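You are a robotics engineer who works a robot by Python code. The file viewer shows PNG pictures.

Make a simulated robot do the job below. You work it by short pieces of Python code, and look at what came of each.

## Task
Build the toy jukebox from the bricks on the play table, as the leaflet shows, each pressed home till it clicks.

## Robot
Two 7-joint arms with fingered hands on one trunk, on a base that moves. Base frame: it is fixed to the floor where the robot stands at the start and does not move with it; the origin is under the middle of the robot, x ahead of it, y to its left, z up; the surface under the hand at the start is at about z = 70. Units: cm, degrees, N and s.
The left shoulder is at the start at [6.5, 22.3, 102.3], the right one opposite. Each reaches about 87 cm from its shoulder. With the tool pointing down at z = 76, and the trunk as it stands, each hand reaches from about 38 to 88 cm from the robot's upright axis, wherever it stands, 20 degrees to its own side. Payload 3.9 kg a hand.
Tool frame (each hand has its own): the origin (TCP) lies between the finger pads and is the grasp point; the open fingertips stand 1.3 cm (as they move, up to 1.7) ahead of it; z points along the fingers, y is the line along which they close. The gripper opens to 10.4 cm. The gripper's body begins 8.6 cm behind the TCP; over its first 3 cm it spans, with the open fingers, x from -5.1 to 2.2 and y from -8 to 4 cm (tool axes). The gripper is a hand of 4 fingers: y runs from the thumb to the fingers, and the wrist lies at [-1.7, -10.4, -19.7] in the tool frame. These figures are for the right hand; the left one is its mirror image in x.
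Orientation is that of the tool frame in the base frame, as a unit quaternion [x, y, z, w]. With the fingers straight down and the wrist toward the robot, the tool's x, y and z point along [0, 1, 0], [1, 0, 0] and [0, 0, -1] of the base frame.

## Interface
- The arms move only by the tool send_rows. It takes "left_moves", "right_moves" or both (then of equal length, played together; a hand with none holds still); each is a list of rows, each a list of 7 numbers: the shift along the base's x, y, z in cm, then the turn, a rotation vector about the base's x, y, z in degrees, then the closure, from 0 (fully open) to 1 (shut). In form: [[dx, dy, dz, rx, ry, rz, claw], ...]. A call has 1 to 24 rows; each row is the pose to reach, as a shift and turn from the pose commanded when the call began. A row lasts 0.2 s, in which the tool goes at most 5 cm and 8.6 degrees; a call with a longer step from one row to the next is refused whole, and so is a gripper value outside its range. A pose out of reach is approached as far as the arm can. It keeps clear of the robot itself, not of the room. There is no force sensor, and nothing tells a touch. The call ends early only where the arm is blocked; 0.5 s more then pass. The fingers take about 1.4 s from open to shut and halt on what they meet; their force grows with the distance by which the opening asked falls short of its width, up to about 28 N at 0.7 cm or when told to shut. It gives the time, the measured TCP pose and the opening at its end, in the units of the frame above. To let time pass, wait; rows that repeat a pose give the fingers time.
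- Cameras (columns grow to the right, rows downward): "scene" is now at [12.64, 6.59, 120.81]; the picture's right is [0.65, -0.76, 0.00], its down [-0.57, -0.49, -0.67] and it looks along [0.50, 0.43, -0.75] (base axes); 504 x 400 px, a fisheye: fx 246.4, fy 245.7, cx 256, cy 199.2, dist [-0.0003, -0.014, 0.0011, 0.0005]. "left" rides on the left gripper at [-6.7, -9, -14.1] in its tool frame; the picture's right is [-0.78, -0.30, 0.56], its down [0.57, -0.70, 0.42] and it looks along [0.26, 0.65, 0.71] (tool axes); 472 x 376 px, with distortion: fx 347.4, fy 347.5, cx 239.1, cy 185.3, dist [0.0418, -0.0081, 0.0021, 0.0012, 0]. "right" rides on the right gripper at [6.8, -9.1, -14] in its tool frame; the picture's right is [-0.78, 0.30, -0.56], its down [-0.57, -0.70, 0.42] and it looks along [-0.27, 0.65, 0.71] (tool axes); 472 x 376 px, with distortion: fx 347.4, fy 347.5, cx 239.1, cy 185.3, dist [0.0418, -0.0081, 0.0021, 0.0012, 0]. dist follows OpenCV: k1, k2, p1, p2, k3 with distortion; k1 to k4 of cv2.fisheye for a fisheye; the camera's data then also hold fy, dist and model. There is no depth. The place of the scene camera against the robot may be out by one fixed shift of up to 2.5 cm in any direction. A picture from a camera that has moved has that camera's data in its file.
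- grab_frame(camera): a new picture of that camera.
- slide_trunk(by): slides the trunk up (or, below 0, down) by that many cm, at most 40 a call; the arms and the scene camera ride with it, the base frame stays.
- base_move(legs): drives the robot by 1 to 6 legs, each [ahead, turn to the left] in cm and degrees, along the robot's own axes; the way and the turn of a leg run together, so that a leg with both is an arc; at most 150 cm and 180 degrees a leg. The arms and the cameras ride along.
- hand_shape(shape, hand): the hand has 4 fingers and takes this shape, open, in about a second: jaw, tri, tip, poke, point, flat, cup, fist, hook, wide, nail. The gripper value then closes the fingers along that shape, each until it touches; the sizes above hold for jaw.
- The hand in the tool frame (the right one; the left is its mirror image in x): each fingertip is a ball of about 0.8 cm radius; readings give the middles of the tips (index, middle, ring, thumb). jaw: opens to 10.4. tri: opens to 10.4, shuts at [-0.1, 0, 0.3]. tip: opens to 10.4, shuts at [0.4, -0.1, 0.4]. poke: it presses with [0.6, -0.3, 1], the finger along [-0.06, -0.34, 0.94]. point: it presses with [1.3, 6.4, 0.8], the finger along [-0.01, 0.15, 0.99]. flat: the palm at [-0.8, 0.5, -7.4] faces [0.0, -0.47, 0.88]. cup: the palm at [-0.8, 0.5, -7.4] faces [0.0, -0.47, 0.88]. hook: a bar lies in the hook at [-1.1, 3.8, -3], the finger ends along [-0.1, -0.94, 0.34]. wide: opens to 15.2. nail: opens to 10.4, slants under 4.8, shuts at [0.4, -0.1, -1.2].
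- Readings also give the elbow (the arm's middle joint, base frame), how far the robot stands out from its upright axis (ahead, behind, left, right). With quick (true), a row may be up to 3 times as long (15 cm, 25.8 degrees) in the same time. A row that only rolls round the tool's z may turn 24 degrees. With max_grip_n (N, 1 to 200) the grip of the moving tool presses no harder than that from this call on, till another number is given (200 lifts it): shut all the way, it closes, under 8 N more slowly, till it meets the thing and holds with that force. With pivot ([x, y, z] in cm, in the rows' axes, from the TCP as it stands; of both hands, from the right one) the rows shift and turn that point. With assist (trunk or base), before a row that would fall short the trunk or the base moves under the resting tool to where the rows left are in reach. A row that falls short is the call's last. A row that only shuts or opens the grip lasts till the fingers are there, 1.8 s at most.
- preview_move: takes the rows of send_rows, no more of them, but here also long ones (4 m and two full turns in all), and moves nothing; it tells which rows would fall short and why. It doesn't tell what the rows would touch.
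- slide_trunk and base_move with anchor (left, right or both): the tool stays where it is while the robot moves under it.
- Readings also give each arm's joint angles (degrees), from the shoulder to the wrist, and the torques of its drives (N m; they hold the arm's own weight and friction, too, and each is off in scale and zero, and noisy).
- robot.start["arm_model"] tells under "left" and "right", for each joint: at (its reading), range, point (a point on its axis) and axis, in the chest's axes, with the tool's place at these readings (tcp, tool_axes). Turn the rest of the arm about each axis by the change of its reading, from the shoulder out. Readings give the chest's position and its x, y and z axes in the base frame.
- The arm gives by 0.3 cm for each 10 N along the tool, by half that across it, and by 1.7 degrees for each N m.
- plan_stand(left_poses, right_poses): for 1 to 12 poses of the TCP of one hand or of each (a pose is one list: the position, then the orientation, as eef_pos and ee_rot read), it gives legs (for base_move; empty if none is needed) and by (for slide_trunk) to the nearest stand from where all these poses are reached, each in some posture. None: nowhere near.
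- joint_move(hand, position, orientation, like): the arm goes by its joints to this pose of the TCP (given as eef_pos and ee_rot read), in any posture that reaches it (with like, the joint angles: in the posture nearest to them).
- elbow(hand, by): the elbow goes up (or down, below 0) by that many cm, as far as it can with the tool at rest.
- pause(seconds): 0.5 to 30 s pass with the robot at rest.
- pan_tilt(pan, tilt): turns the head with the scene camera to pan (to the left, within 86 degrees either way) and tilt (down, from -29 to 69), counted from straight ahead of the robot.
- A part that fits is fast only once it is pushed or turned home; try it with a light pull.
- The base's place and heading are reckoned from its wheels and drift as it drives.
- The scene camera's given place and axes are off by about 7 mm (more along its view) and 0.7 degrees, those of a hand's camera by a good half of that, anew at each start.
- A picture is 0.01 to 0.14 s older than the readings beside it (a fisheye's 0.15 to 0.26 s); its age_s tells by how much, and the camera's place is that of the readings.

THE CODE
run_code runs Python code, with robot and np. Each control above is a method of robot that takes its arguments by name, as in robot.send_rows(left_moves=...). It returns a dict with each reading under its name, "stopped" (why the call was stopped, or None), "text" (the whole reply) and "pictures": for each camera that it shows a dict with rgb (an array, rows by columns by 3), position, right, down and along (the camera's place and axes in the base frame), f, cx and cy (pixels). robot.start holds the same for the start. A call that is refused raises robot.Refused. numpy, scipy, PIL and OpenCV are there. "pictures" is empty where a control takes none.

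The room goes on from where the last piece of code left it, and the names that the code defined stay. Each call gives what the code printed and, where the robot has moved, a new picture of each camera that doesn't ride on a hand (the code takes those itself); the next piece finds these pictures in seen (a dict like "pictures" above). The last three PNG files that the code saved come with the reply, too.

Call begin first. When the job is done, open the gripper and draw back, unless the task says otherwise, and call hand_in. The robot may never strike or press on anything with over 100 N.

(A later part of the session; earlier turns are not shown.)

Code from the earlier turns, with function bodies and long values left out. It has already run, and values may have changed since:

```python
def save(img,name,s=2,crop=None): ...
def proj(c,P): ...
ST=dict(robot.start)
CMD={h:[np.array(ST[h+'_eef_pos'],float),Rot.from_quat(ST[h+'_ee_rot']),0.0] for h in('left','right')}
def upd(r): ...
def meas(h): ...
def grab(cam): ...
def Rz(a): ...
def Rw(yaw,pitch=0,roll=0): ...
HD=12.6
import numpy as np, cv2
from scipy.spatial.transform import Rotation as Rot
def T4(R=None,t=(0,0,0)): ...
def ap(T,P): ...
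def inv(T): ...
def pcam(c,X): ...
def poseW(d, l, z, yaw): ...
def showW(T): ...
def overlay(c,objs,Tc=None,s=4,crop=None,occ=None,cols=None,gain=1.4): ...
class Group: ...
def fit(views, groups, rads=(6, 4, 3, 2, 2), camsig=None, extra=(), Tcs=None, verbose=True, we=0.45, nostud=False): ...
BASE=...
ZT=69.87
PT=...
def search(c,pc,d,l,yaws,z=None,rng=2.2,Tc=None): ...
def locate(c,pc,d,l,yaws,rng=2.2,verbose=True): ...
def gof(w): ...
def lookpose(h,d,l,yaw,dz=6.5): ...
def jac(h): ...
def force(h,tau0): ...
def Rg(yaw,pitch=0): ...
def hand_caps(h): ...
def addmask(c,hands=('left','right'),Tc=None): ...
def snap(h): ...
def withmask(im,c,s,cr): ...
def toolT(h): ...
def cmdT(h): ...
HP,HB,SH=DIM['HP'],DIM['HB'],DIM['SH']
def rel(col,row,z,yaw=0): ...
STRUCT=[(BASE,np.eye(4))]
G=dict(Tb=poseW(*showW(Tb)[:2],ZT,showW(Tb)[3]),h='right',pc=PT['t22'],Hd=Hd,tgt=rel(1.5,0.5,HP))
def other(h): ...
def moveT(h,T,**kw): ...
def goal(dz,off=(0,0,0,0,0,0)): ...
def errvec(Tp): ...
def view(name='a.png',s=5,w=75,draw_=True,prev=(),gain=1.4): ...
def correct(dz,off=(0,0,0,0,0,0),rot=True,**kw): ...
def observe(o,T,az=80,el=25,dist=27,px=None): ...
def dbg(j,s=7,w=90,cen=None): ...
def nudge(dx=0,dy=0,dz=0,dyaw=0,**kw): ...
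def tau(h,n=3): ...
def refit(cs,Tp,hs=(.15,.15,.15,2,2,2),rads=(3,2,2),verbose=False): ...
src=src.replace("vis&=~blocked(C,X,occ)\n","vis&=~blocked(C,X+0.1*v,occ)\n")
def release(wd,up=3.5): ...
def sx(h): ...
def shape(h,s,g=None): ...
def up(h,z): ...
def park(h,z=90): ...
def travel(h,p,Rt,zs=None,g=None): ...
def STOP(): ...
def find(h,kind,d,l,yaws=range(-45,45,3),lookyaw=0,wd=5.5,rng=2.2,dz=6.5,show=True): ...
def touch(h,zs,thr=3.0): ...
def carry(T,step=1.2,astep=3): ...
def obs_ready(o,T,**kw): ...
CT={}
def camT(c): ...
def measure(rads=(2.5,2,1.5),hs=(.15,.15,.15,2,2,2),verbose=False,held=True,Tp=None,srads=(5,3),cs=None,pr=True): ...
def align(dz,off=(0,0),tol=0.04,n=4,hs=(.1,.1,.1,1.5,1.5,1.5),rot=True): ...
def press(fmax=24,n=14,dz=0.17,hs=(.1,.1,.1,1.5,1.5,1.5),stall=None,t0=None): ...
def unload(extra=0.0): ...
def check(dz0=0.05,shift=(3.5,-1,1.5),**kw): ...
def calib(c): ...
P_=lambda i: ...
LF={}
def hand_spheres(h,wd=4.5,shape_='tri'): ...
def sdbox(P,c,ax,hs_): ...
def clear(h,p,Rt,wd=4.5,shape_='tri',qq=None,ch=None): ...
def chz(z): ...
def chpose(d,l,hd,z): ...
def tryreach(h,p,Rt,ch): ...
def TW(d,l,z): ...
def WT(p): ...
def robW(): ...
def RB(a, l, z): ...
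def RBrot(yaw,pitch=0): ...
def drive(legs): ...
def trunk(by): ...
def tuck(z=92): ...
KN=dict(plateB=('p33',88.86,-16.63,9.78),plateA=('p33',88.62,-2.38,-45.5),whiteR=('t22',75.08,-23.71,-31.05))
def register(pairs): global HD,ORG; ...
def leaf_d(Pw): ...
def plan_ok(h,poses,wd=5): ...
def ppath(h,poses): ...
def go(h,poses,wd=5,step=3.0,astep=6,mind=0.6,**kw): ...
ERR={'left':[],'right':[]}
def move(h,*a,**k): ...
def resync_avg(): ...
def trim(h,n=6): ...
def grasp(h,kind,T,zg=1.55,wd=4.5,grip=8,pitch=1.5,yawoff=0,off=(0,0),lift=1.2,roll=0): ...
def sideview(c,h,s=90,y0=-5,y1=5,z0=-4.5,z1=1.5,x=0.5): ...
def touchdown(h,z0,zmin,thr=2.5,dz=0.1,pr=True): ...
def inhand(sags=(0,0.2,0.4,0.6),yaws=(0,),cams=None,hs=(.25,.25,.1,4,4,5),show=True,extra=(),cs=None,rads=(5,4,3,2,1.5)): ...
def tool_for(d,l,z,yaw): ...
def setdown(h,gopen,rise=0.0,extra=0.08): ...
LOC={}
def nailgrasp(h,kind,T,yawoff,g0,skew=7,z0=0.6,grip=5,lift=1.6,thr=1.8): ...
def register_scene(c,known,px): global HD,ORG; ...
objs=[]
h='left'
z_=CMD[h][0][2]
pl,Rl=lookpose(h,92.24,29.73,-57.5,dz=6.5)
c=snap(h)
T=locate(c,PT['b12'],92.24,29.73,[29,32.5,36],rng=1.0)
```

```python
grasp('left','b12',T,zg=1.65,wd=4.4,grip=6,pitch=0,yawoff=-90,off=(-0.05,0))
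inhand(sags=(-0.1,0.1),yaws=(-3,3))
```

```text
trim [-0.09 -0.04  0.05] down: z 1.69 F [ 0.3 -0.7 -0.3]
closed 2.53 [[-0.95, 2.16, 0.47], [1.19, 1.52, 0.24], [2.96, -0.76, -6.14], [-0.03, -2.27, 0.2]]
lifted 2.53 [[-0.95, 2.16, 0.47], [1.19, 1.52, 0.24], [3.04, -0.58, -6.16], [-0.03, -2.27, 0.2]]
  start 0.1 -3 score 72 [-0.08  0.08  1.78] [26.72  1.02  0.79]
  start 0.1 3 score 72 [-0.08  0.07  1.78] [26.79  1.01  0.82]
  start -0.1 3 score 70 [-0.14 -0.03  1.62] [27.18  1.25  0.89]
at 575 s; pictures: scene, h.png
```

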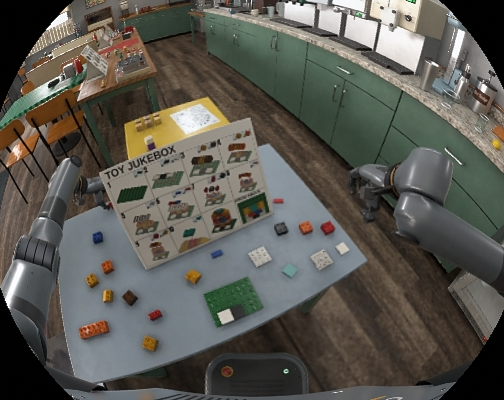

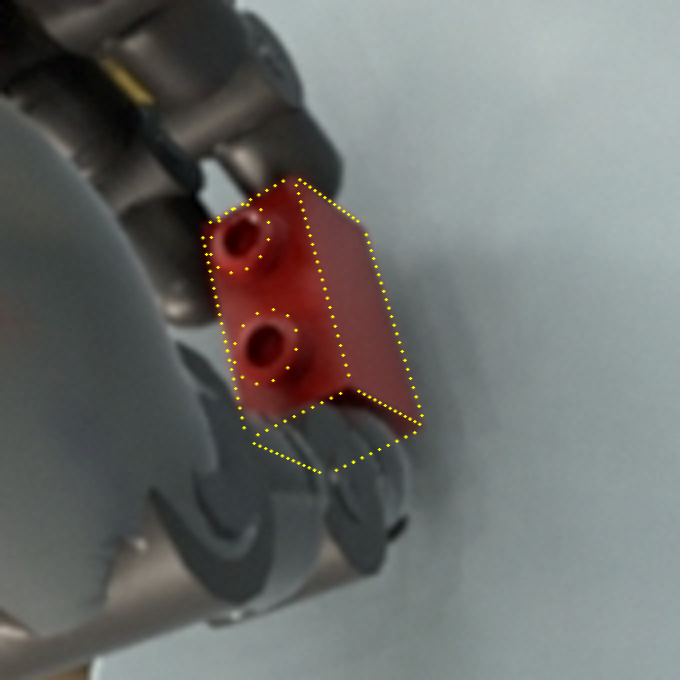

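```python
move(h,CMD[h][0]+[0,0,0.3],step=1,quiet=True);z_=CMD[h][0][2]
go(h,[(TW(87,30,z_+0.3),Rg(-57)),(TW(84,31,z_+2.6),Rg(-57)),(TW(72,38,z_+2.6),Rg(-45)),(TW(55,30,z_+2.6),Rg(-10)),(TW(54.5,21,z_+2.6),Rg(4))],wd=4,step=2,astep=4);print(ST['left_opening'])
LOC['red12b']=setdown(h,gof(4.5),0.0,extra=0.03)
Rl=Rg(-70);pl=TW(92.5,25.5,ZT+7.5)
go(h,[(TW(54,32,80),Rg(-10)),(TW(70,42,80),Rg(-45)),(TW(86,36,79),Rg(-65)),(pl,Rl)],wd=5.5,g=gof(5.5))
c=snap(h);T=locate(c,PT['b22'],91.26,18.3,[-36],rng=1.0);save(overlay(c,[(PT['b22'],T)],s=2),'a.png',1)
for y,r in[(-45,-8),(-50,-5),(-50,-8),(-55,-5)]:
    Rt=Rw(HD+y,0,r);print(y,r,[np.round(clear('left',TW(91.26,18.3,ZT+z),Rt,5.0)[:2],1) for z in(1.7,3,5)]);ppath(h,[(TW(91.26,18.3,ZT+5),Rt),(TW(91.26,18.3,ZT+1.7),Rt)])
```

```text
preview: every row is in reach
left at [54.58 20.93 75.54] q [-35.  13. -26. 133. -31. -73.  54.] elbow [17. 43. 91.] min clear 5.0 arm clear 5.8
2.34
set down at [54.58 20.92 69.9  88.43  1.12  0.46]
preview: left hand would fall short: row 1, 2 (row 1: joint 4 at its end (1 is at the shoulder); short by 4.3 cm and 5.0 degrees; another posture of the arm reaches the last pose; with assist the robot looks for a place from which the rows are in reach)
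Traceback (most recent call last):
  File "code90", line 6, in <module>
    go(h,[(TW(54,32,80),Rg(-10)),(TW(70,42,80),Rg(-45)),(TW(86,36,79),Rg(-65)),(pl,Rl)],wd=5.5,g=gof(5.5))
    ~~^^^^^^^^^^^^^^^^^^^^^^^^^^^^^^^^^^^^^^^^^^^^^^^^^^^^^^^^^^^^^^^^^^^^^^^^^^^^^^^^^^^^^^^^^^^^^^^^^^^^
  File "code65", line 12, in go
    assert m>mind,('clearance',m);assert ppath(h,poses)
                                         ~~~~~^^^^^^^^^
AssertionError
at 590 s; pictures: scene
```

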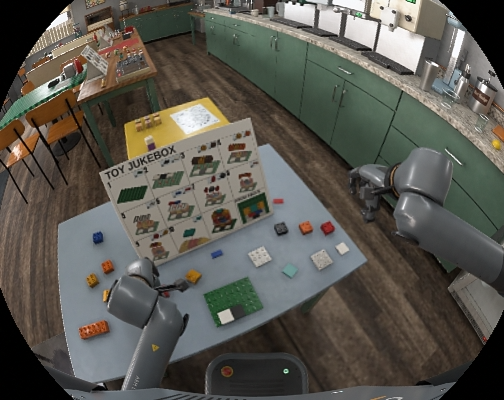

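```python
go(h,[(TW(56,28,77),Rg(-15)),(TW(62,38,77),Rg(-35)),(TW(74,42,78),Rg(-50)),(TW(86,36,79),Rg(-65)),(pl,Rl)],wd=5.5,g=gof(5.5))
c=snap(h);T=locate(c,PT['b22'],91.26,18.3,[-36],rng=1.0);save(overlay(c,[(PT['b22'],T)],s=2),'a.png',1)
for y,r in[(-45,-8),(-50,-5),(-50,-8),(-55,-5)]:
    Rt=Rw(HD+y,0,r);print(y,r,[np.round(clear('left',TW(91.26,18.3,ZT+z),Rt,5.0)[:2],1) for z in(1.7,3,5)]);ppath(h,[(TW(91.26,18.3,ZT+5),Rt),(TW(91.26,18.3,ZT+1.7),Rt)])
```

```text
preview: every row is in reach
left at [92.55 25.58 77.32] q [ 48.  46. -22.  34.  86. -65. -66.] elbow [ 56.  36. 106.] min clear 5.0 arm clear 6.5
  view 0 grp 0: 170 edge pts inl 0.99 med 0.15 | 4 studs med 0.08
  located [ 91.23  18.14  69.87 -35.73] score 3.21
-45 -8 [array([ 1.2, 42. ]), array([ 0.5, 42. ]), array([-0.5, 42. ])]
preview: every row is in reach
-50 -5 [array([ 1., 42.]), array([ 0.4, 42. ]), array([-0.6, 42. ])]
preview: every row is in reach
-50 -8 [array([ 1.5, 42. ]), array([ 0.8, 42. ]), array([-0.2, 42. ])]
preview: every row is in reach
-55 -5 [array([ 1.4, 42. ]), array([ 0.7, 42. ]), array([-0.3, 42. ])]
preview: every row is in reach
at 598 s; pictures: scene, a.png
```

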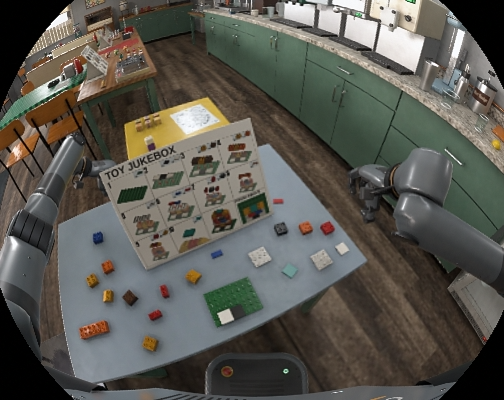

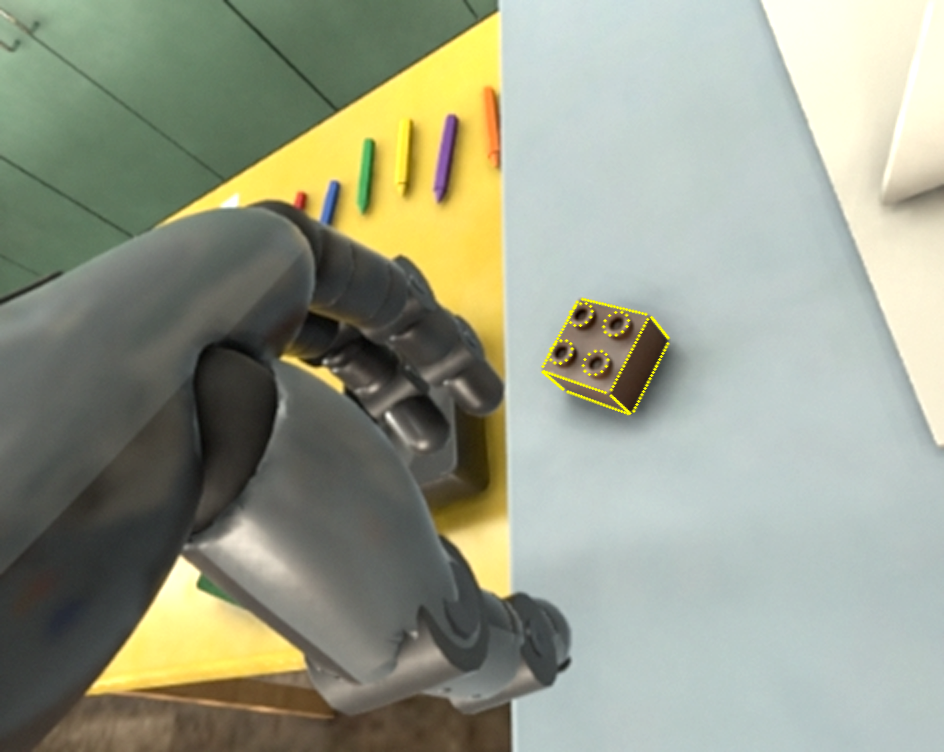

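```python
w=showW(T);Ra=Rw(HD-70,0,-10);Rb=Rw(HD-52,0,-10)
print([clear(h,TW(w[0],w[1],ZT+z),R_,6)[0].round(1) for z,R_ in[(5,Ra),(1.85,Ra),(1.85,Rb),(2.9,Rb)]])
go(h,[(TW(w[0],w[1],ZT+5),Ra)],wd=6.2,g=gof(6.2),step=2)
move(h,TW(w[0],w[1],ZT+3.5),quiet=True);trim(h,4)
go(h,[(TW(w[0],w[1],ZT+1.87),Ra),(TW(w[0],w[1],ZT+1.87),Rb)],wd=6.2,step=0.8,astep=3)
G['Hd']=inv(cmdT(h))@T@T4(Rz(-16));G['h']=h;G['pc']=PT['b22']
move(h,g=1,hold=4,max_grip_n=7,quiet=True);print('closed',ST[h+'_opening'],ST[h+'_fingertips'])
move(h,CMD[h][0]+[0,0,0.8],step=0.4,hold=1,quiet=True);print('lifted',ST[h+'_opening'],ST[h+'_fingertips'])
inhand(sags=(0,),yaws=(-5,0,5,10))
```

```text
[np.float64(2.7), np.float64(4.2), np.float64(1.8), np.float64(1.3)]
preview: left hand would fall short: row 1 (row 1: the arm is stretched; short by 5.9 cm and 8.0 degrees; the last pose is in reach with the trunk moved by -10.0 cm; with assist the robot looks for a place from which the rows are in reach)
Traceback (most recent call last):
  File "code92", line 4, in <module>
    go(h,[(TW(w[0],w[1],ZT+5),Ra)],wd=6.2,g=gof(6.2),step=2)
    ~~^^^^^^^^^^^^^^^^^^^^^^^^^^^^^^^^^^^^^^^^^^^^^^^^^^^^^^
  File "code65", line 12, in go
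    assert m>mind,('clearance',m);assert ppath(h,poses)
                                         ~~~~~^^^^^^^^^
AssertionError
at 598 s; pictures: scene
```

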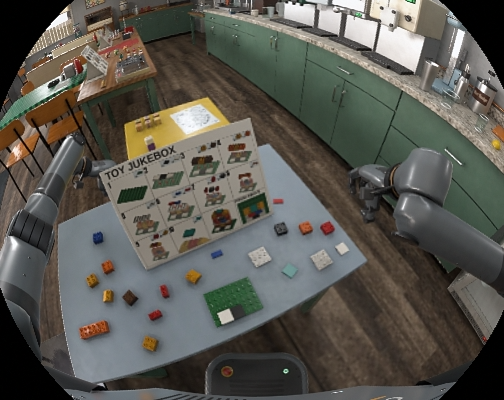

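```python
move('right',CMD['right'][0]+[0,0,6],quiet=True)
r=upd(robot.slide_trunk(by=-10,anchor='left'));print(r['stopped'],ST['chest position'],WT(meas('left')[0]),ST['left_joint angles'],WT(ST['left_elbow']));resync_avg()
Ra=Rw(HD-65,0,-10)
plan_ok(h,[(TW(w[0],w[1],ZT+5),Ra),(TW(w[0],w[1],ZT+1.87),Ra),(TW(w[0],w[1],ZT+1.87),Rb)],6)
ppath(h,[(TW(w[0],w[1],ZT+5),Ra),(TW(w[0],w[1],ZT+1.87),Ra),(TW(w[0],w[1],ZT+1.87),Rb)])
c=snap(h);T=locate(c,PT['b22'],91.26,18.3,[-36],rng=1.0)
```

```text
None [-2.82, 32.65, 106.05] [92.57 25.53 77.32] [44.1, 56.7, -22.0, 54.6, 88.3, -71.4, -51.2] [55.74 41.16 98.11]
   [91.23 18.14 74.87] [ 50.  48. -25.  46.  88. -71. -43.] e 0.00 mg 43 clear [ 1.9 42. ]
   [91.23 18.14 71.74] [ 51.  45. -25.  40.  88. -69. -47.] e 0.00 mg 37 clear [ 2.4 51. ]
   [91.23 18.14 71.74] [ 41.  49. -24.  58.  81. -61. -26.] e 0.00 mg 54 clear [ 1.8 42. ]
preview: every row is in reach
  view 0 grp 0: 171 edge pts inl 0.99 med 0.20 | 4 studs med 0.10
  located [ 91.15  18.21  69.87 -35.89] score 3.28
at 601 s; pictures: scene
```

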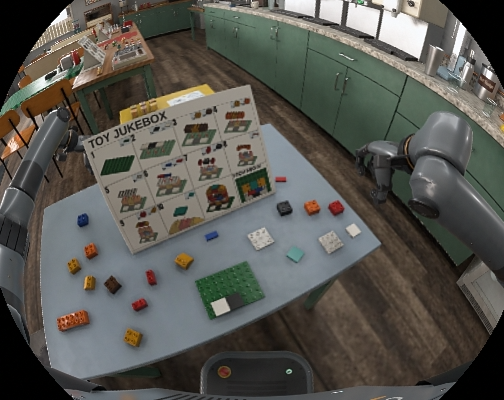

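```python
w=showW(T)
go(h,[(TW(w[0],w[1]+2.5,ZT+5.2),Ra)],wd=6.2,g=gof(6.2),step=2);go(h,[(TW(w[0],w[1],ZT+4.4),Ra)],wd=6.2,step=1)
move(h,TW(w[0],w[1],ZT+3.3),quiet=True);trim(h,4)
go(h,[(TW(w[0],w[1],ZT+1.87),Ra),(TW(w[0],w[1],ZT+1.87),Rb)],wd=6.2,step=0.8,astep=3)
G['Hd']=inv(cmdT(h))@T@T4(Rz(-16));G['h']=h;G['pc']=PT['b22']
move(h,g=1,hold=4,max_grip_n=7,quiet=True);print('closed',ST[h+'_opening'],ST[h+'_fingertips'])
move(h,CMD[h][0]+[0,0,0.8],step=0.4,hold=1,quiet=True);print('lifted',ST[h+'_opening'],ST[h+'_fingertips'])
inhand(sags=(0,),yaws=(-5,0,5,10))
```

```text
preview: every row is in reach
left at [91.16 20.69 75.19] q [ 48.  50. -23.  48.  88. -72. -44.] elbow [57. 38. 97.] min clear 3.2 arm clear 3.2
preview: every row is in reach
left at [90.99 18.28 74.49] q [ 49.  48. -24.  47.  87. -71. -43.] elbow [57. 37. 97.] min clear 2.1 arm clear 2.1
preview: every row is in reach
left at [91.1  18.22 71.58] q [ 40.  49. -24.  58.  81. -61. -25.] elbow [55. 39. 94.] min clear 1.8 arm clear 1.8
closed 2.54 [[-0.94, 2.1, 0.45], [1.08, 1.7, 0.41], [3.08, -0.72, -6.09], [0.15, -2.6, 0.27]]
lifted 2.55 [[-0.94, 2.1, 0.45], [1.08, 1.7, 0.41], [3.05, -0.44, -6.35], [0.15, -2.6, 0.27]]
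  start 0 0 score 29 [ 0.28 -0.05  1.89] [-45.5    0.88  -1.94]
  start 0 -5 score 23 [0.29 0.04 1.86] [-48.71   2.11  -0.51]
  start 0 10 score 23 [ 0.38 -0.12  1.86] [-42.32   0.24  -0.36]
at 610 s; pictures: scene, h.png
```

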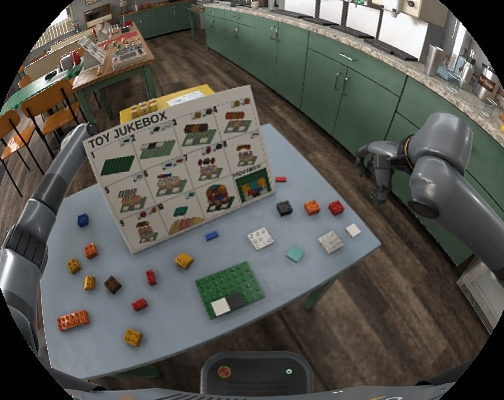

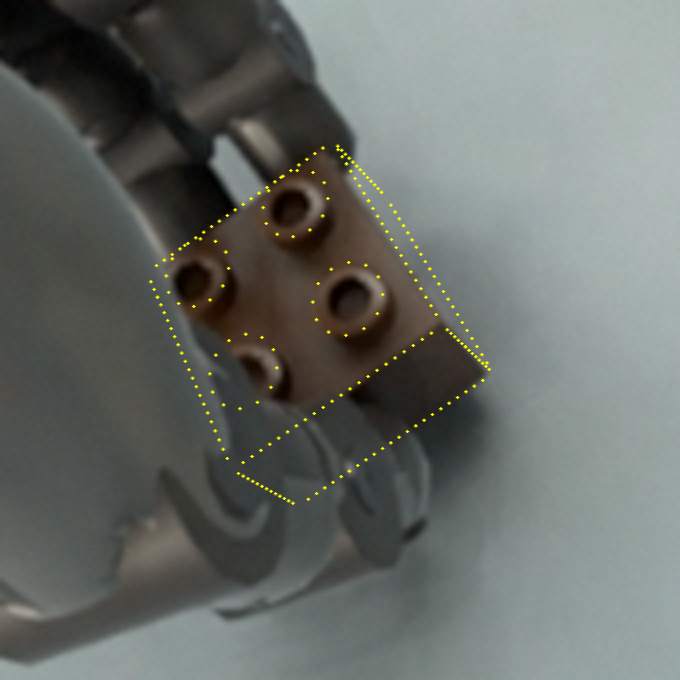

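```python
z_=CMD[h][0][2]
def Rr_(y): return Rw(HD+y,0,-10)
go(h,[(TW(90.5,24,z_),Rr_(-60)),(TW(88,29,z_+2.6),Rr_(-60)),(TW(78,35,z_+2.8),Rr_(-55))],wd=4,step=1.5,astep=3)
r=upd(robot.slide_trunk(by=11,anchor='left'));print(r['stopped'],ST['left_opening']);resync_avg()
go(h,[(TW(66,38,z_+2.8),Rr_(-40)),(TW(54,29,z_+2.8),Rr_(-20)),(TW(45.5,19,z_+2.8),Rr_(-8))],wd=4,step=2,astep=4);print(ST['left_opening'])
trim(h,3)
LOC['brown2']=setdown(h,gof(4.6),0.0,extra=0.05)
go(h,[(TW(47,20,79),Rg(-10))])
c=snap(h);save(overlay(c,[],s=1.6),'a.png',1)
```

```text
preview: every row is in reach
left at [78.03 35.09 75.34] q [ -7.  75.   4.  96. 101. -59. -28.] elbow [43. 57. 99.] min clear 1.4 arm clear 8.1
None 2.54
preview: every row is in reach
left at [45.52 18.83 75.48] q [-56.  14. -32. 138. -32. -48.  49.] elbow [  8.  46. 100.] min clear 5.7 arm clear 13.3
2.39
set down at [45.48 18.84 69.92 -1.52  0.93 -1.9 ]
preview: every row is in reach
left at [46.9  19.99 79.09] q [-51.  14. -35. 143. -37. -63.  43.] elbow [10. 45. 98.] min clear 13.3 arm clear 13.5
at 629 s; pictures: scene, a.png
```

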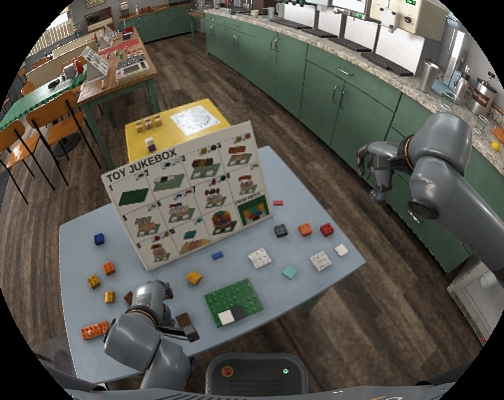

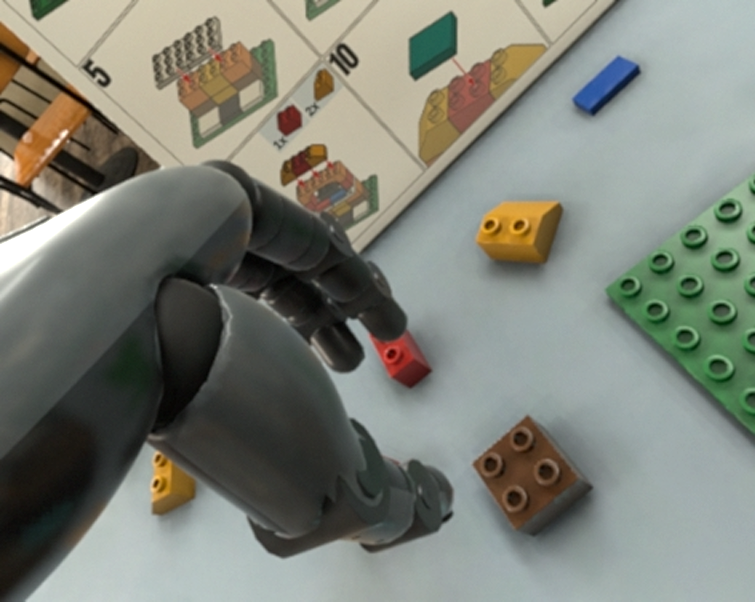

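```python
drive([[-14,0]])
move('left',RB(48,20,90),RBrot(0));move('right',RB(48,-20,90),RBrot(0))
w=robW();drive([[0,-90-w[2]],[w[1]-4,0],[0,90]])
w=robW();print(w)
if abs(w[0])>1.2: drive([[-w[0],0]])
upd(robot.pause(seconds=0.6));s1=grab('scene')
c=calib(s1);im=overlay(s1,[],s=3,gain=1)
KP=[LF['BL'],LF['TR'],LF['TL'],LF['BR'],(66.93,-22,70.4),(52.6,-6.9,70.5),(45.5,18.8,71)]
for u in proj(c,[TW(*k) for k in KP]): cv2.circle(im,(int(u[0]*3+1),int(u[1]*3+1)),4,(255,0,255),1)
save(im[250:950,150:1350],'a.png',1)
```

```text
drive None [ -0.39  22.59 -28.69] [54.7, 23.7, 31.3, 56.1] []
STOPPED None
["left hand out of reach, approached as far as the arm can: row 1 (row 1: the arm would meet the robot's body; short by 2.5 cm and 2.0 degrees)", "left joints allow a turn about the tool's z of: [0.0, -20.0]", 'trunk travel left (down, up): [-62.4, 31.6]'] [-48.2, 13.3, -34.4, 143.5, -34.5, -65.8, 40.6]
right at [ 32.22 -17.93  90.08] err [0.09 0.1  0.08] rot err [0.18 0.14 0.25] open 4.22 q [ 12.  64. -32. 139.  27. -78.  61.] t 632.4
drive None [-0.62  3.53  0.11] [54.8, 24.1, 31.5, 54.6] []
[-0.62  3.53  0.11]
at 641 s; pictures: scene, a.png
```

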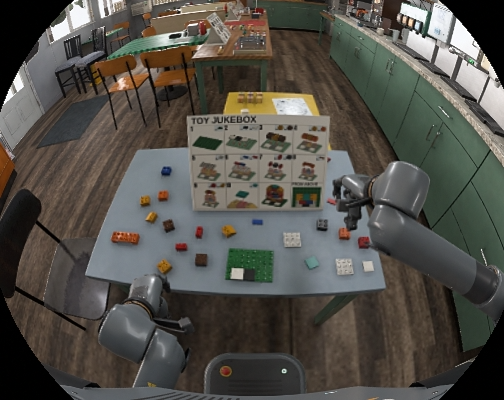

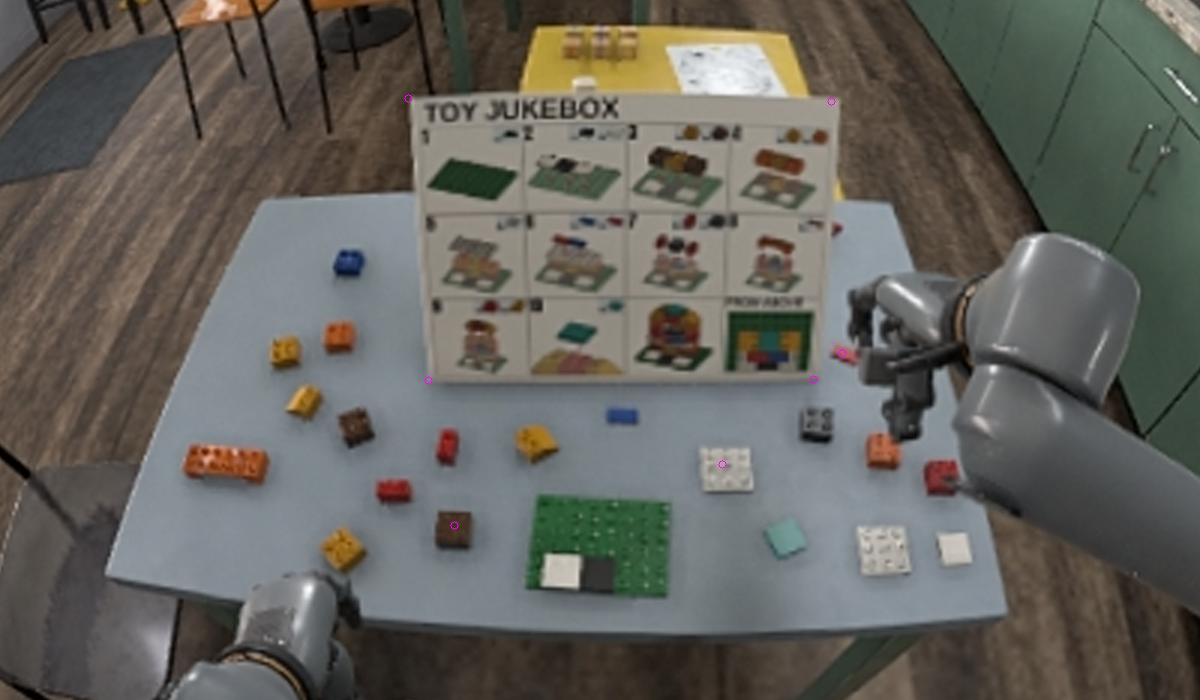

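```python
src=src.replace('''def okpx(c,u,m=3):''','''def okpx(c,u,m=3,z=None):''').replace('''ok&=~c['mask'][ui[:,1],ui[:,0]]''','''ok&=(~c['mask'][ui[:,1],ui[:,0]] if z is None or 'hdepth' not in c else c['hdepth'][ui[:,1],ui[:,0]]>z)''')
src=src.replace("vis&=okpx(c,u,rad+2)&okpx(c,u+n*2)&okpx(c,u-n*2)","zz=ap(Ti,X)[:,2];vis&=okpx(c,u,rad+2,zz)&okpx(c,u+n*2,3,zz)&okpx(c,u-n*2,3,zz)")
src=src.replace("ok=okpx(c,u)\n","zz=ap(Ti@T,top)[:,2];ok=okpx(c,u,3,zz)\n").replace("okpx(c,pcam(c,ap(Ti,X)))","okpx(c,pcam(c,ap(Ti,X)),3,zz)")
exec(src)
def hand_caps(h):
    s=sx(h);ft=np.array(ST[h+'_fingertips']);sh=ST[h+'_shape'];C=[];A=np.array
    if sh=='fist':
        return [(A([s*2.1,1.5,-1.9]),A([s*2.0,-2.5,-5.5]),1.3,1.7),(A([s*2.0,-2.5,-5.5]),A([0,-2.5,-10]),1.7,3.2),(A([s*1.0,3.2,-4]),A([s*1.0,3.5,-8]),1.4,1.4),(A([-s*2,2,-4]),A([-s*1,0,-10]),2.5,3.5)]
    for k in range(3):
        t=ft[k];m=A([t[0],3.9,-7.3])
        if t[2]<-3.5: a=A([t[0],0.3,-3.2]);b=A([t[0],3.0,-3.0]);C+=[(t,a,.8,.85),(a,b,.85,.9),(b,m,.9,1.1)];continue
        if sh=='nail': a=t+[0,1.7,-0.3];b=t+[0,3.1,-2.6]
        else: a=t+[0,1.1,-1.05];b=t+[0,2.2,-3.4]
        C+=[(t,a,0.82,0.9),(a,b,0.9,1.05),(b,m,1.05,1.2)]
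    t=ft[3];m=A([0,-2.0,-9.5])
    if sh=='nail': a=t+[0,-2.1,-0.35];b=A([0,t[1]*0.55-3.2,-5.2]);C+=[(t,a,0.95,1.0),(a,b,1.05,1.25),(b,m,1.5,2.6)]
    else: a=t+[0,-0.9,-1.75];b=A([0,t[1]*0.55-2.6,-5.0]);C+=[(t+[0,0,0.05],a,0.92,1.05),(a,b,1.05,1.25),(b,m,1.45,2.5)]
    return C
def addmask(c,hands=('left','right'),Tc=None):
    H,W=c['rgb'].shape[:2];D=np.full((H,W),999,np.float32);Tc=camT(c) if Tc is None else Tc;L_=[]
    for h in hands:
        M=inv(CT[h]) if c['cam']==h else inv(Tc)@toolT(h)
        for a,b,ra,rb in hand_caps(h):
            s=np.linspace(0,1,12);X=ap(M,a+(b-a)*s[:,None]);u=pcam(c,X)
            for x,uu,r in zip(X,u,ra+(rb-ra)*s):
                if x[2]>3 and np.hypot(x[0],x[1])/x[2]<1.4: L_.append((x[2]-0.5*r,uu,r*c['f']/x[2]+(0.5 if c['cam']==h else 1.5)))
    for z,uu,r in sorted(L_,key=lambda t:-t[0]): cv2.circle(D,(int(round(uu[0])),int(round(uu[1]))),int(r),float(z),-1)
    c['hdepth']=D;c['mask']=D<900;return c
move('left',CMD['left'][0]+Rz(HD).apply([16,3,2]),Rg(0));move('left',TW(48,36,88),Rg(-10))
def reg_plate(h='right',known=None):
    p,Rt=lookpose(h,44.5,5.6,0,dz=max(9,STOP()-ZT+5));travel(h,p,Rt);c=snap(h);w=showW(G['Tb'])
    s,d,l,y=search(c,BASE,w[0],w[1],w[3]+np.arange(-3,3.1,1),rng=2.0)
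    g=Group(STRUCT,poseW(d,l,ZT,y),[1,1,0,0,0,3]);r=fit([c],[g],rads=(6,4,3,2),camsig=[.03,.03,.08,.1,.1,.1]);print(showW(g.T));return g.T,c,r
shape('right','tri',gof(6))
T,c,r=reg_plate();save(overlay(c,[(pc,T@Tr) for pc,Tr in STRUCT],Tc=r['Tc'][0],s=2),'a.png',1)
```

```text
left at [45.42 27.31 81.86] err [-0.04  0.18  0.22] rot err [-0.09  0.07  0.17] open 4.59 q [-12.  17. -15. 130.   2. -79.  19.] t 642.5
left at [48.07 35.89 88.06] err [ 0.09 -0.09  0.06] rot err [-0.33  0.15  0.01] open 4.59 q [ -4.  26.   5. 129.  30. -86.   4.] t 643.5
  view 0 grp 0: 515 edge pts inl 0.84 med 0.36 | 40 studs med 0.10
[44.02  5.08 69.87 -3.14  0.    0.  ]
at 648 s; pictures: scene, a.png
```

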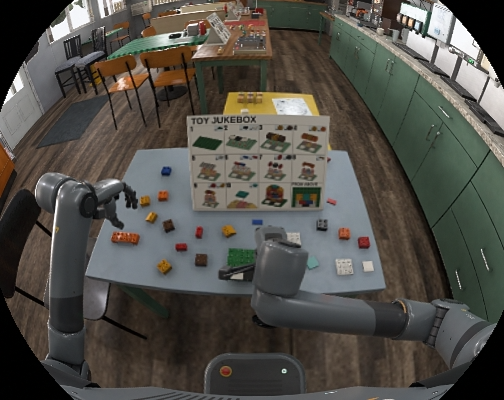

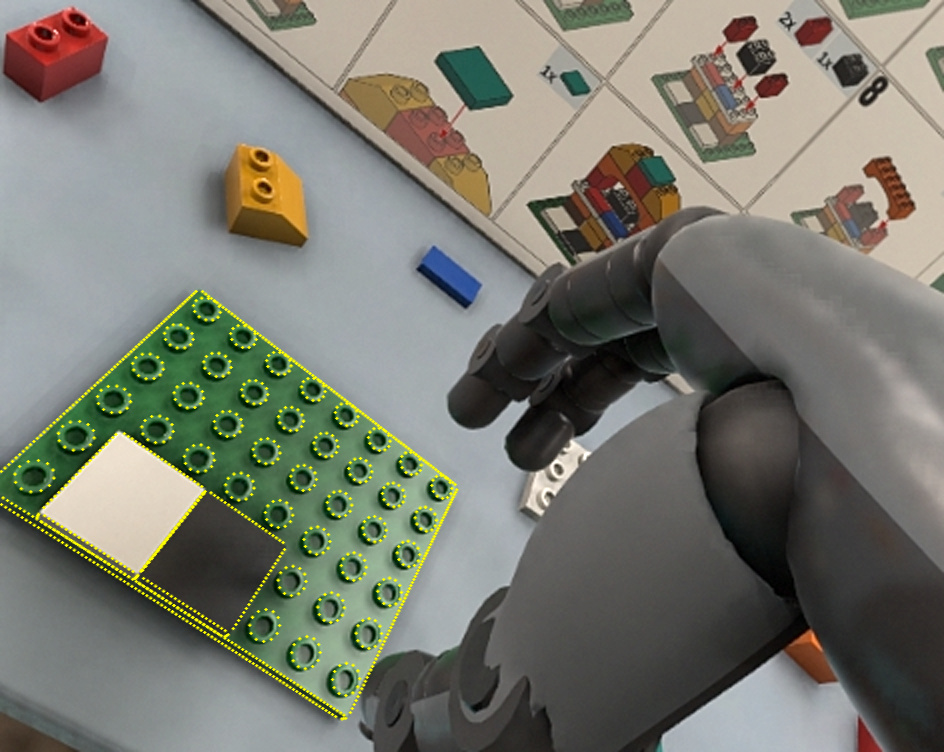

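```python
register([(T,(44.46,5.59,-3.31))]);G['Tb']=T
T=find('right','t22',42.4,-28.9,yaws=range(-9,10,3),rng=1.2)
grasp('right','t22',T,zg=1.53,wd=4.4,grip=8,pitch=1.5)
inhand(sags=(0.2,0.4),yaws=(0,))
```

```text
registered [-11.24  13.71   0.  ] 12.754452124783372 robot [-0.19  4.17 -0.15]
  view 0 grp 0: 89 edge pts inl 0.87 med 0.21 | 0 studs med 0.00
  located [ 42.45 -28.8   69.87  -0.6 ] score 3.46
trim [-0.01 -0.02 -0.09] down: z 1.48 F [ 0.7  0.1 -0.9]
closed 2.22 [[0.82, 1.48, 0.26], [-1.1, 1.59, 0.45], [-3.01, -0.69, -5.95], [0.04, -1.96, 0.16]]
lifted 1.98 [[0.75, 1.42, 0.33], [-1.06, 1.46, 0.39], [-2.95, -0.39, -6.45], [-0.08, -1.8, 0.2]]
  start 0.4 0 score 76 [-0.06 -0.23  1.92] [-2.7   0.88  0.57]
  start 0.2 0 score 58 [-0.01 -0.04  1.76] [-3.11 -0.41  0.91]
at 658 s; pictures: scene, f.png, h.png
```

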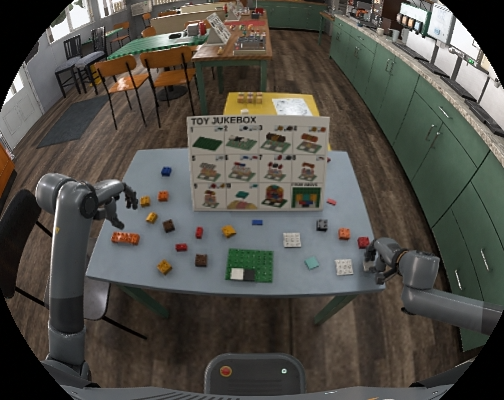

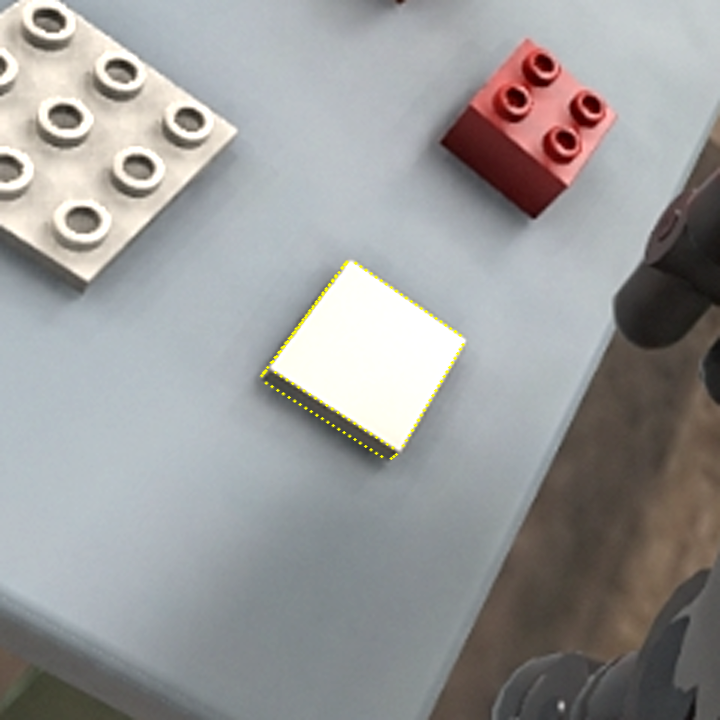

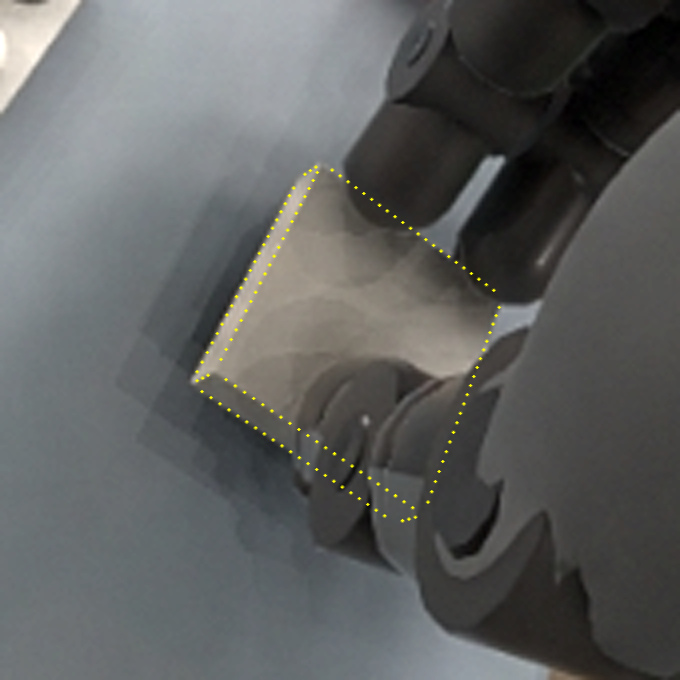

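```python
def align(dz,off=(0,0),tol=0.04,n=5,hs=(.1,.1,.1,1.5,1.5,1.5),rot=True,ztol=0.12,rtol=(0.9,0.9,0.6)):
    for i in range(n):
        e=errvec(G['Tp']);d=np.array([off[0],off[1],dz])-e[:3]
        if np.abs(d[:2]).max()<tol and abs(d[2])<ztol and abs(e[5])<rtol[2]+0.2: return True
        dd=np.sign(d)*np.maximum(np.abs(d)-0.045,np.abs(d)*0.4);dd[:2]*=np.abs(d[:2])>0.6*tol;dd[2]*=abs(d[2])>0.05
        h=G['h'];c=G['Tp'][:3,3];Rb=G['Tb'][:3,:3]@G['tgt'][:3,:3]
        rv=-e[3:]*np.where(np.abs(e[3:])>rtol,0.8,0)*(1 if rot else [0,0,1])
        D=T4(None,c+Rb@dd)@T4(Rot.from_rotvec(np.radians(Rb@rv)))@T4(None,-c)
        moveT(h,D@cmdT(h),step=0.6,astep=2,hold=2,quiet=True);measure(hs=hs)
    return False
def bring(tgt,hover,safe,az=80,el=38,dist=25,via=()):
    h=G['h'];G['tgt']=tgt;T=cmdT(h)@G['Hd'];Tg=goal(hover);zs=max(ZT+safe,Tg[2,3])
    move(h,CMD[h][0]+[0,0,max(0,zs-T[2,3])],step=0.8,quiet=True)
    Tg2=Tg.copy();Tg2[2,3]=zs;P=[Tv@inv(G['Hd']) for Tv in list(via)+[Tg2]]
    go(h,[(M[:3,3],Rot.from_matrix(M[:3,:3])) for M in P],wd=4,step=1.5,astep=3.5)
    carry(Tg,step=0.7);print('opening',ST[h+'_opening'])
    assert obs_ready(other(h),goal(0.3+G['pc'].h/2)[:3,3],az=az,el=el,dist=dist)
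    measure(srads=(7,5,3));measure(cs=G['cs'])
bring(rel(5.5,0.5,HP),1.3,2.3)
align(0.85,(0.05,0),tol=0.06);align(0.55,(0.015,0),tol=0.035);view()
```

```text
preview: every row is in reach
right at [41.23  2.75 74.11] q [ 14.  30. -68. 116. -13. -83.  77.] elbow [ 15. -30.  92.] min clear 16.1 arm clear 16.7
opening 1.98
err [ 0.05 -0.11  1.5  -0.06 -0.42  0.2 ] | inl [(471, 0.9, 23), (75, 0.95, 0), (424, 0.89, 30), (81, 0.95, 0)] | plate [44.48  5.69 -3.36] | Hd [-0.03 -0.28  1.83]
err [ 0.05 -0.11  1.5  -0.13 -0.48  0.18] | inl [(470, 0.9, 23), (75, 0.95, 0), (424, 0.89, 30), (81, 0.95, 0)] | plate [44.47  5.7  -3.36] | Hd [-0.03 -0.28  1.82]
err [ 0.03  0.01  0.92 -0.16 -0.1   0.05] | inl [(462, 0.9, 22), (78, 0.96, 0), (423, 0.91, 27), (80, 0.97, 0)] | plate [44.45  5.64 -3.4 ] | Hd [-0.03 -0.29  1.83]
err [ 0.01 -0.06  0.61 -0.09 -0.08  0.1 ] | inl [(467, 0.91, 22), (77, 0.77, 0), (419, 0.88, 27), (71, 0.9, 0)] | plate [44.45  5.68 -3.38] | Hd [-0.01 -0.3   1.79]
err [ 0.02  0.04  0.57 -0.62  0.02  0.08] | inl [(478, 0.91, 22), (78, 0.78, 0), (437, 0.9, 25), (79, 0.81, 0)] | plate [44.48  5.7  -3.38] | Hd [-0.02 -0.29  1.82]
err [ 0.04 -0.01  0.57 -0.74 -0.37  0.1 ] | inl [(473, 0.91, 22), (78, 0.79, 0), (436, 0.89, 27), (78, 0.78, 0)] | plate [44.48  5.7  -3.37] | Hd [-0.02 -0.29  1.82]
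at 673 s; pictures: scene, a.png
```

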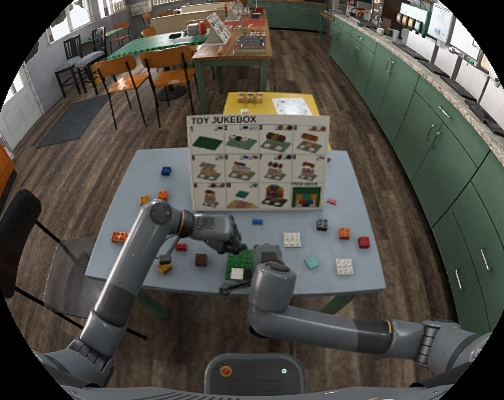

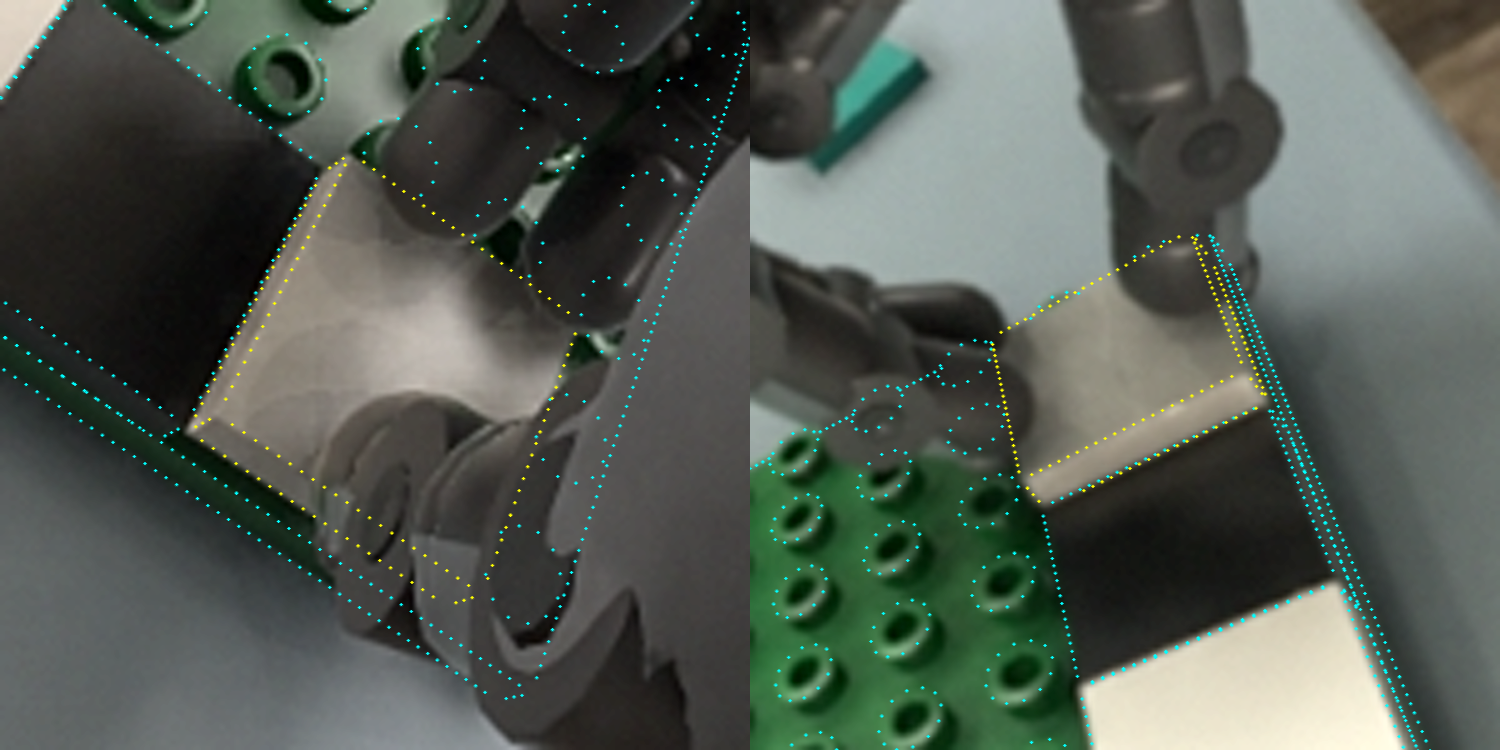

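```python
e=press(stall=(15,0.33));view()
```

```text
F [-0.6  0.6 -0.6] z 2.81 cmd 2.74 op 1.98 err [ 0.07 -0.    0.36 -0.31  0.64  0.13] Hdz 1.84
F [ 0.5  1.1 -3.2] z 2.77 cmd 2.57 op 2.01 err [ 0.07  0.    0.34 -0.01  1.34  0.23] Hdz 1.82
F [ 0.5  0.8 -6.2] z 2.71 cmd 2.40 op 2.02 err [0.08 0.   0.31 0.29 1.67 0.06] Hdz 1.82
F [ 1.8  1.6 -8.8] z 2.68 cmd 2.23 op 2.03 err [0.08 0.   0.28 0.33 1.7  0.1 ] Hdz 1.80
F [  1.3   1.7 -10.6] z 2.66 cmd 2.06 op 2.01 err [0.09 0.01 0.26 0.63 1.75 0.3 ] Hdz 1.80
F [-0.7  1.5 -9.1] z 2.45 cmd 1.89 op 2.02 err [ 0.06  0.03  0.01  0.35 -0.41  0.2 ] Hdz 1.84
F [ -0.5   1.8 -11.4] z 2.28 cmd 1.72 op 2.02 err [ 0.04  0.01 -0.    0.09 -0.37  0.2 ] Hdz 1.78
F [ -0.1   2.1 -13.6] z 2.28 cmd 1.55 op 2.05 err [ 0.04  0.    0.   -0.41 -0.18  0.27] Hdz 1.77
F [  1.2   3.2 -18. ] z 2.27 cmd 1.38 op 2.06 err [ 0.04  0.01 -0.01 -0.47 -0.17  0.27] Hdz 1.77
F [  3.7   3.  -22.5] z 2.25 cmd 1.21 op 2.12 err [ 0.03 -0.   -0.01 -0.66  0.16  0.1 ] Hdz 1.75
F [  3.9   3.3 -24.7] z 2.24 cmd 1.04 op 2.13 err [ 0.03  0.   -0.01 -0.66  0.21  0.1 ] Hdz 1.74
at 680 s; pictures: scene, a.png
```

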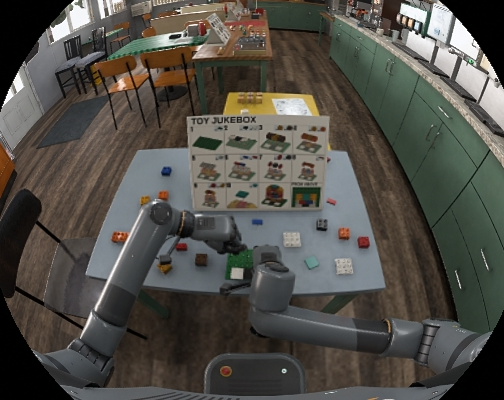

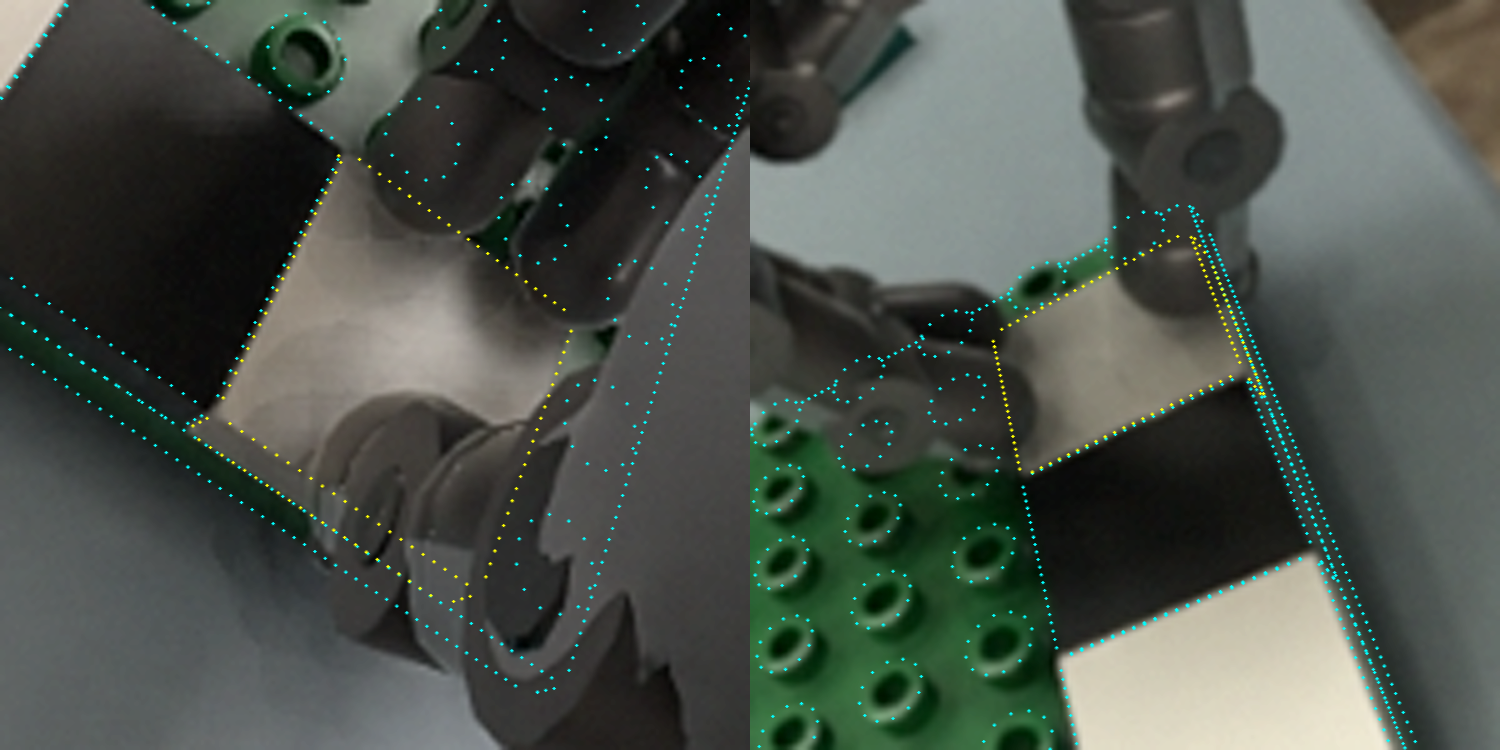

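```python
release(4.4);e=check();STRUCT.append((PT['t22'],G['tgt']))
def poke(h,X,F=28,yaw=0,tipz=1.15,rows=None,log=True,app=1.5):
    # press the point X (plate frame) straight down with the poke finger
    s=sx(h);Rt=Rg(showW(G['Tb'])[3]+yaw);tip=np.array(POKE[h]);P=ap(G['Tb'],X);p=P-Rt.apply([tip[0],tip[1],0])+[0,0,tip[2]]
    assert move(h,p+[0,0,app],Rt,quiet=True,step=2,hold=1);move(h,p+[0,0,0.35],quiet=True,step=0.6,hold=1);t0=tau(h,1);n=len(ERR[h]);L_=[]
    for dz in np.arange(0.3,2.6,0.3):
        move(h,p-[0,0,dz],quiet=True,hold=1,step=0.3);f=force(h,t0)[2];L_.append('%.2f@%.0f'%(meas(h)[0][2]-p[2],-f))
        if f<-F: break
    if log: print('poke',np.round(X,1),L_)
    move(h,p+[0,0,0.1],quiet=True,step=0.5);move(h,p+[0,0,app],quiet=True,step=1);del ERR[h][n:]
h='right';shape(h,'poke');move(h,g=1,hold=2,quiet=True,max_grip_n=200);print(ST[h+'_fingertips'],ST[h+'_opening'])
move(h,g=0,hold=2,quiet=True);print(ST[h+'_fingertips'],ST[h+'_opening'])
cl=grab('left');save(sideview(cl,'right',60,y0=-6,y1=6,z0=-7,z1=2.5),'b.png',1)
```

```text
err [ 0.03 -0.01 -0.01 -0.51  0.07 -0.02] | inl [(501, 0.86, 35), (114, 0.8, 0), (447, 0.9, 33), (97, 0.95, 0)] | plate [44.64  5.65 -3.37] | Hd [-0.07 -0.32  1.74]
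[[0.6, -1.15, -0.2], [-1.14, -0.34, -4.65], [-3.02, -0.66, -5.41], [1.68, 0.04, -3.33]] 0.0
[[0.63, -1.23, -0.16], [-1.14, -0.34, -4.65], [-3.02, -0.66, -5.41], [1.73, -0.01, -3.45]] 0.0
at 693 s; pictures: scene, a.png, b.png
```

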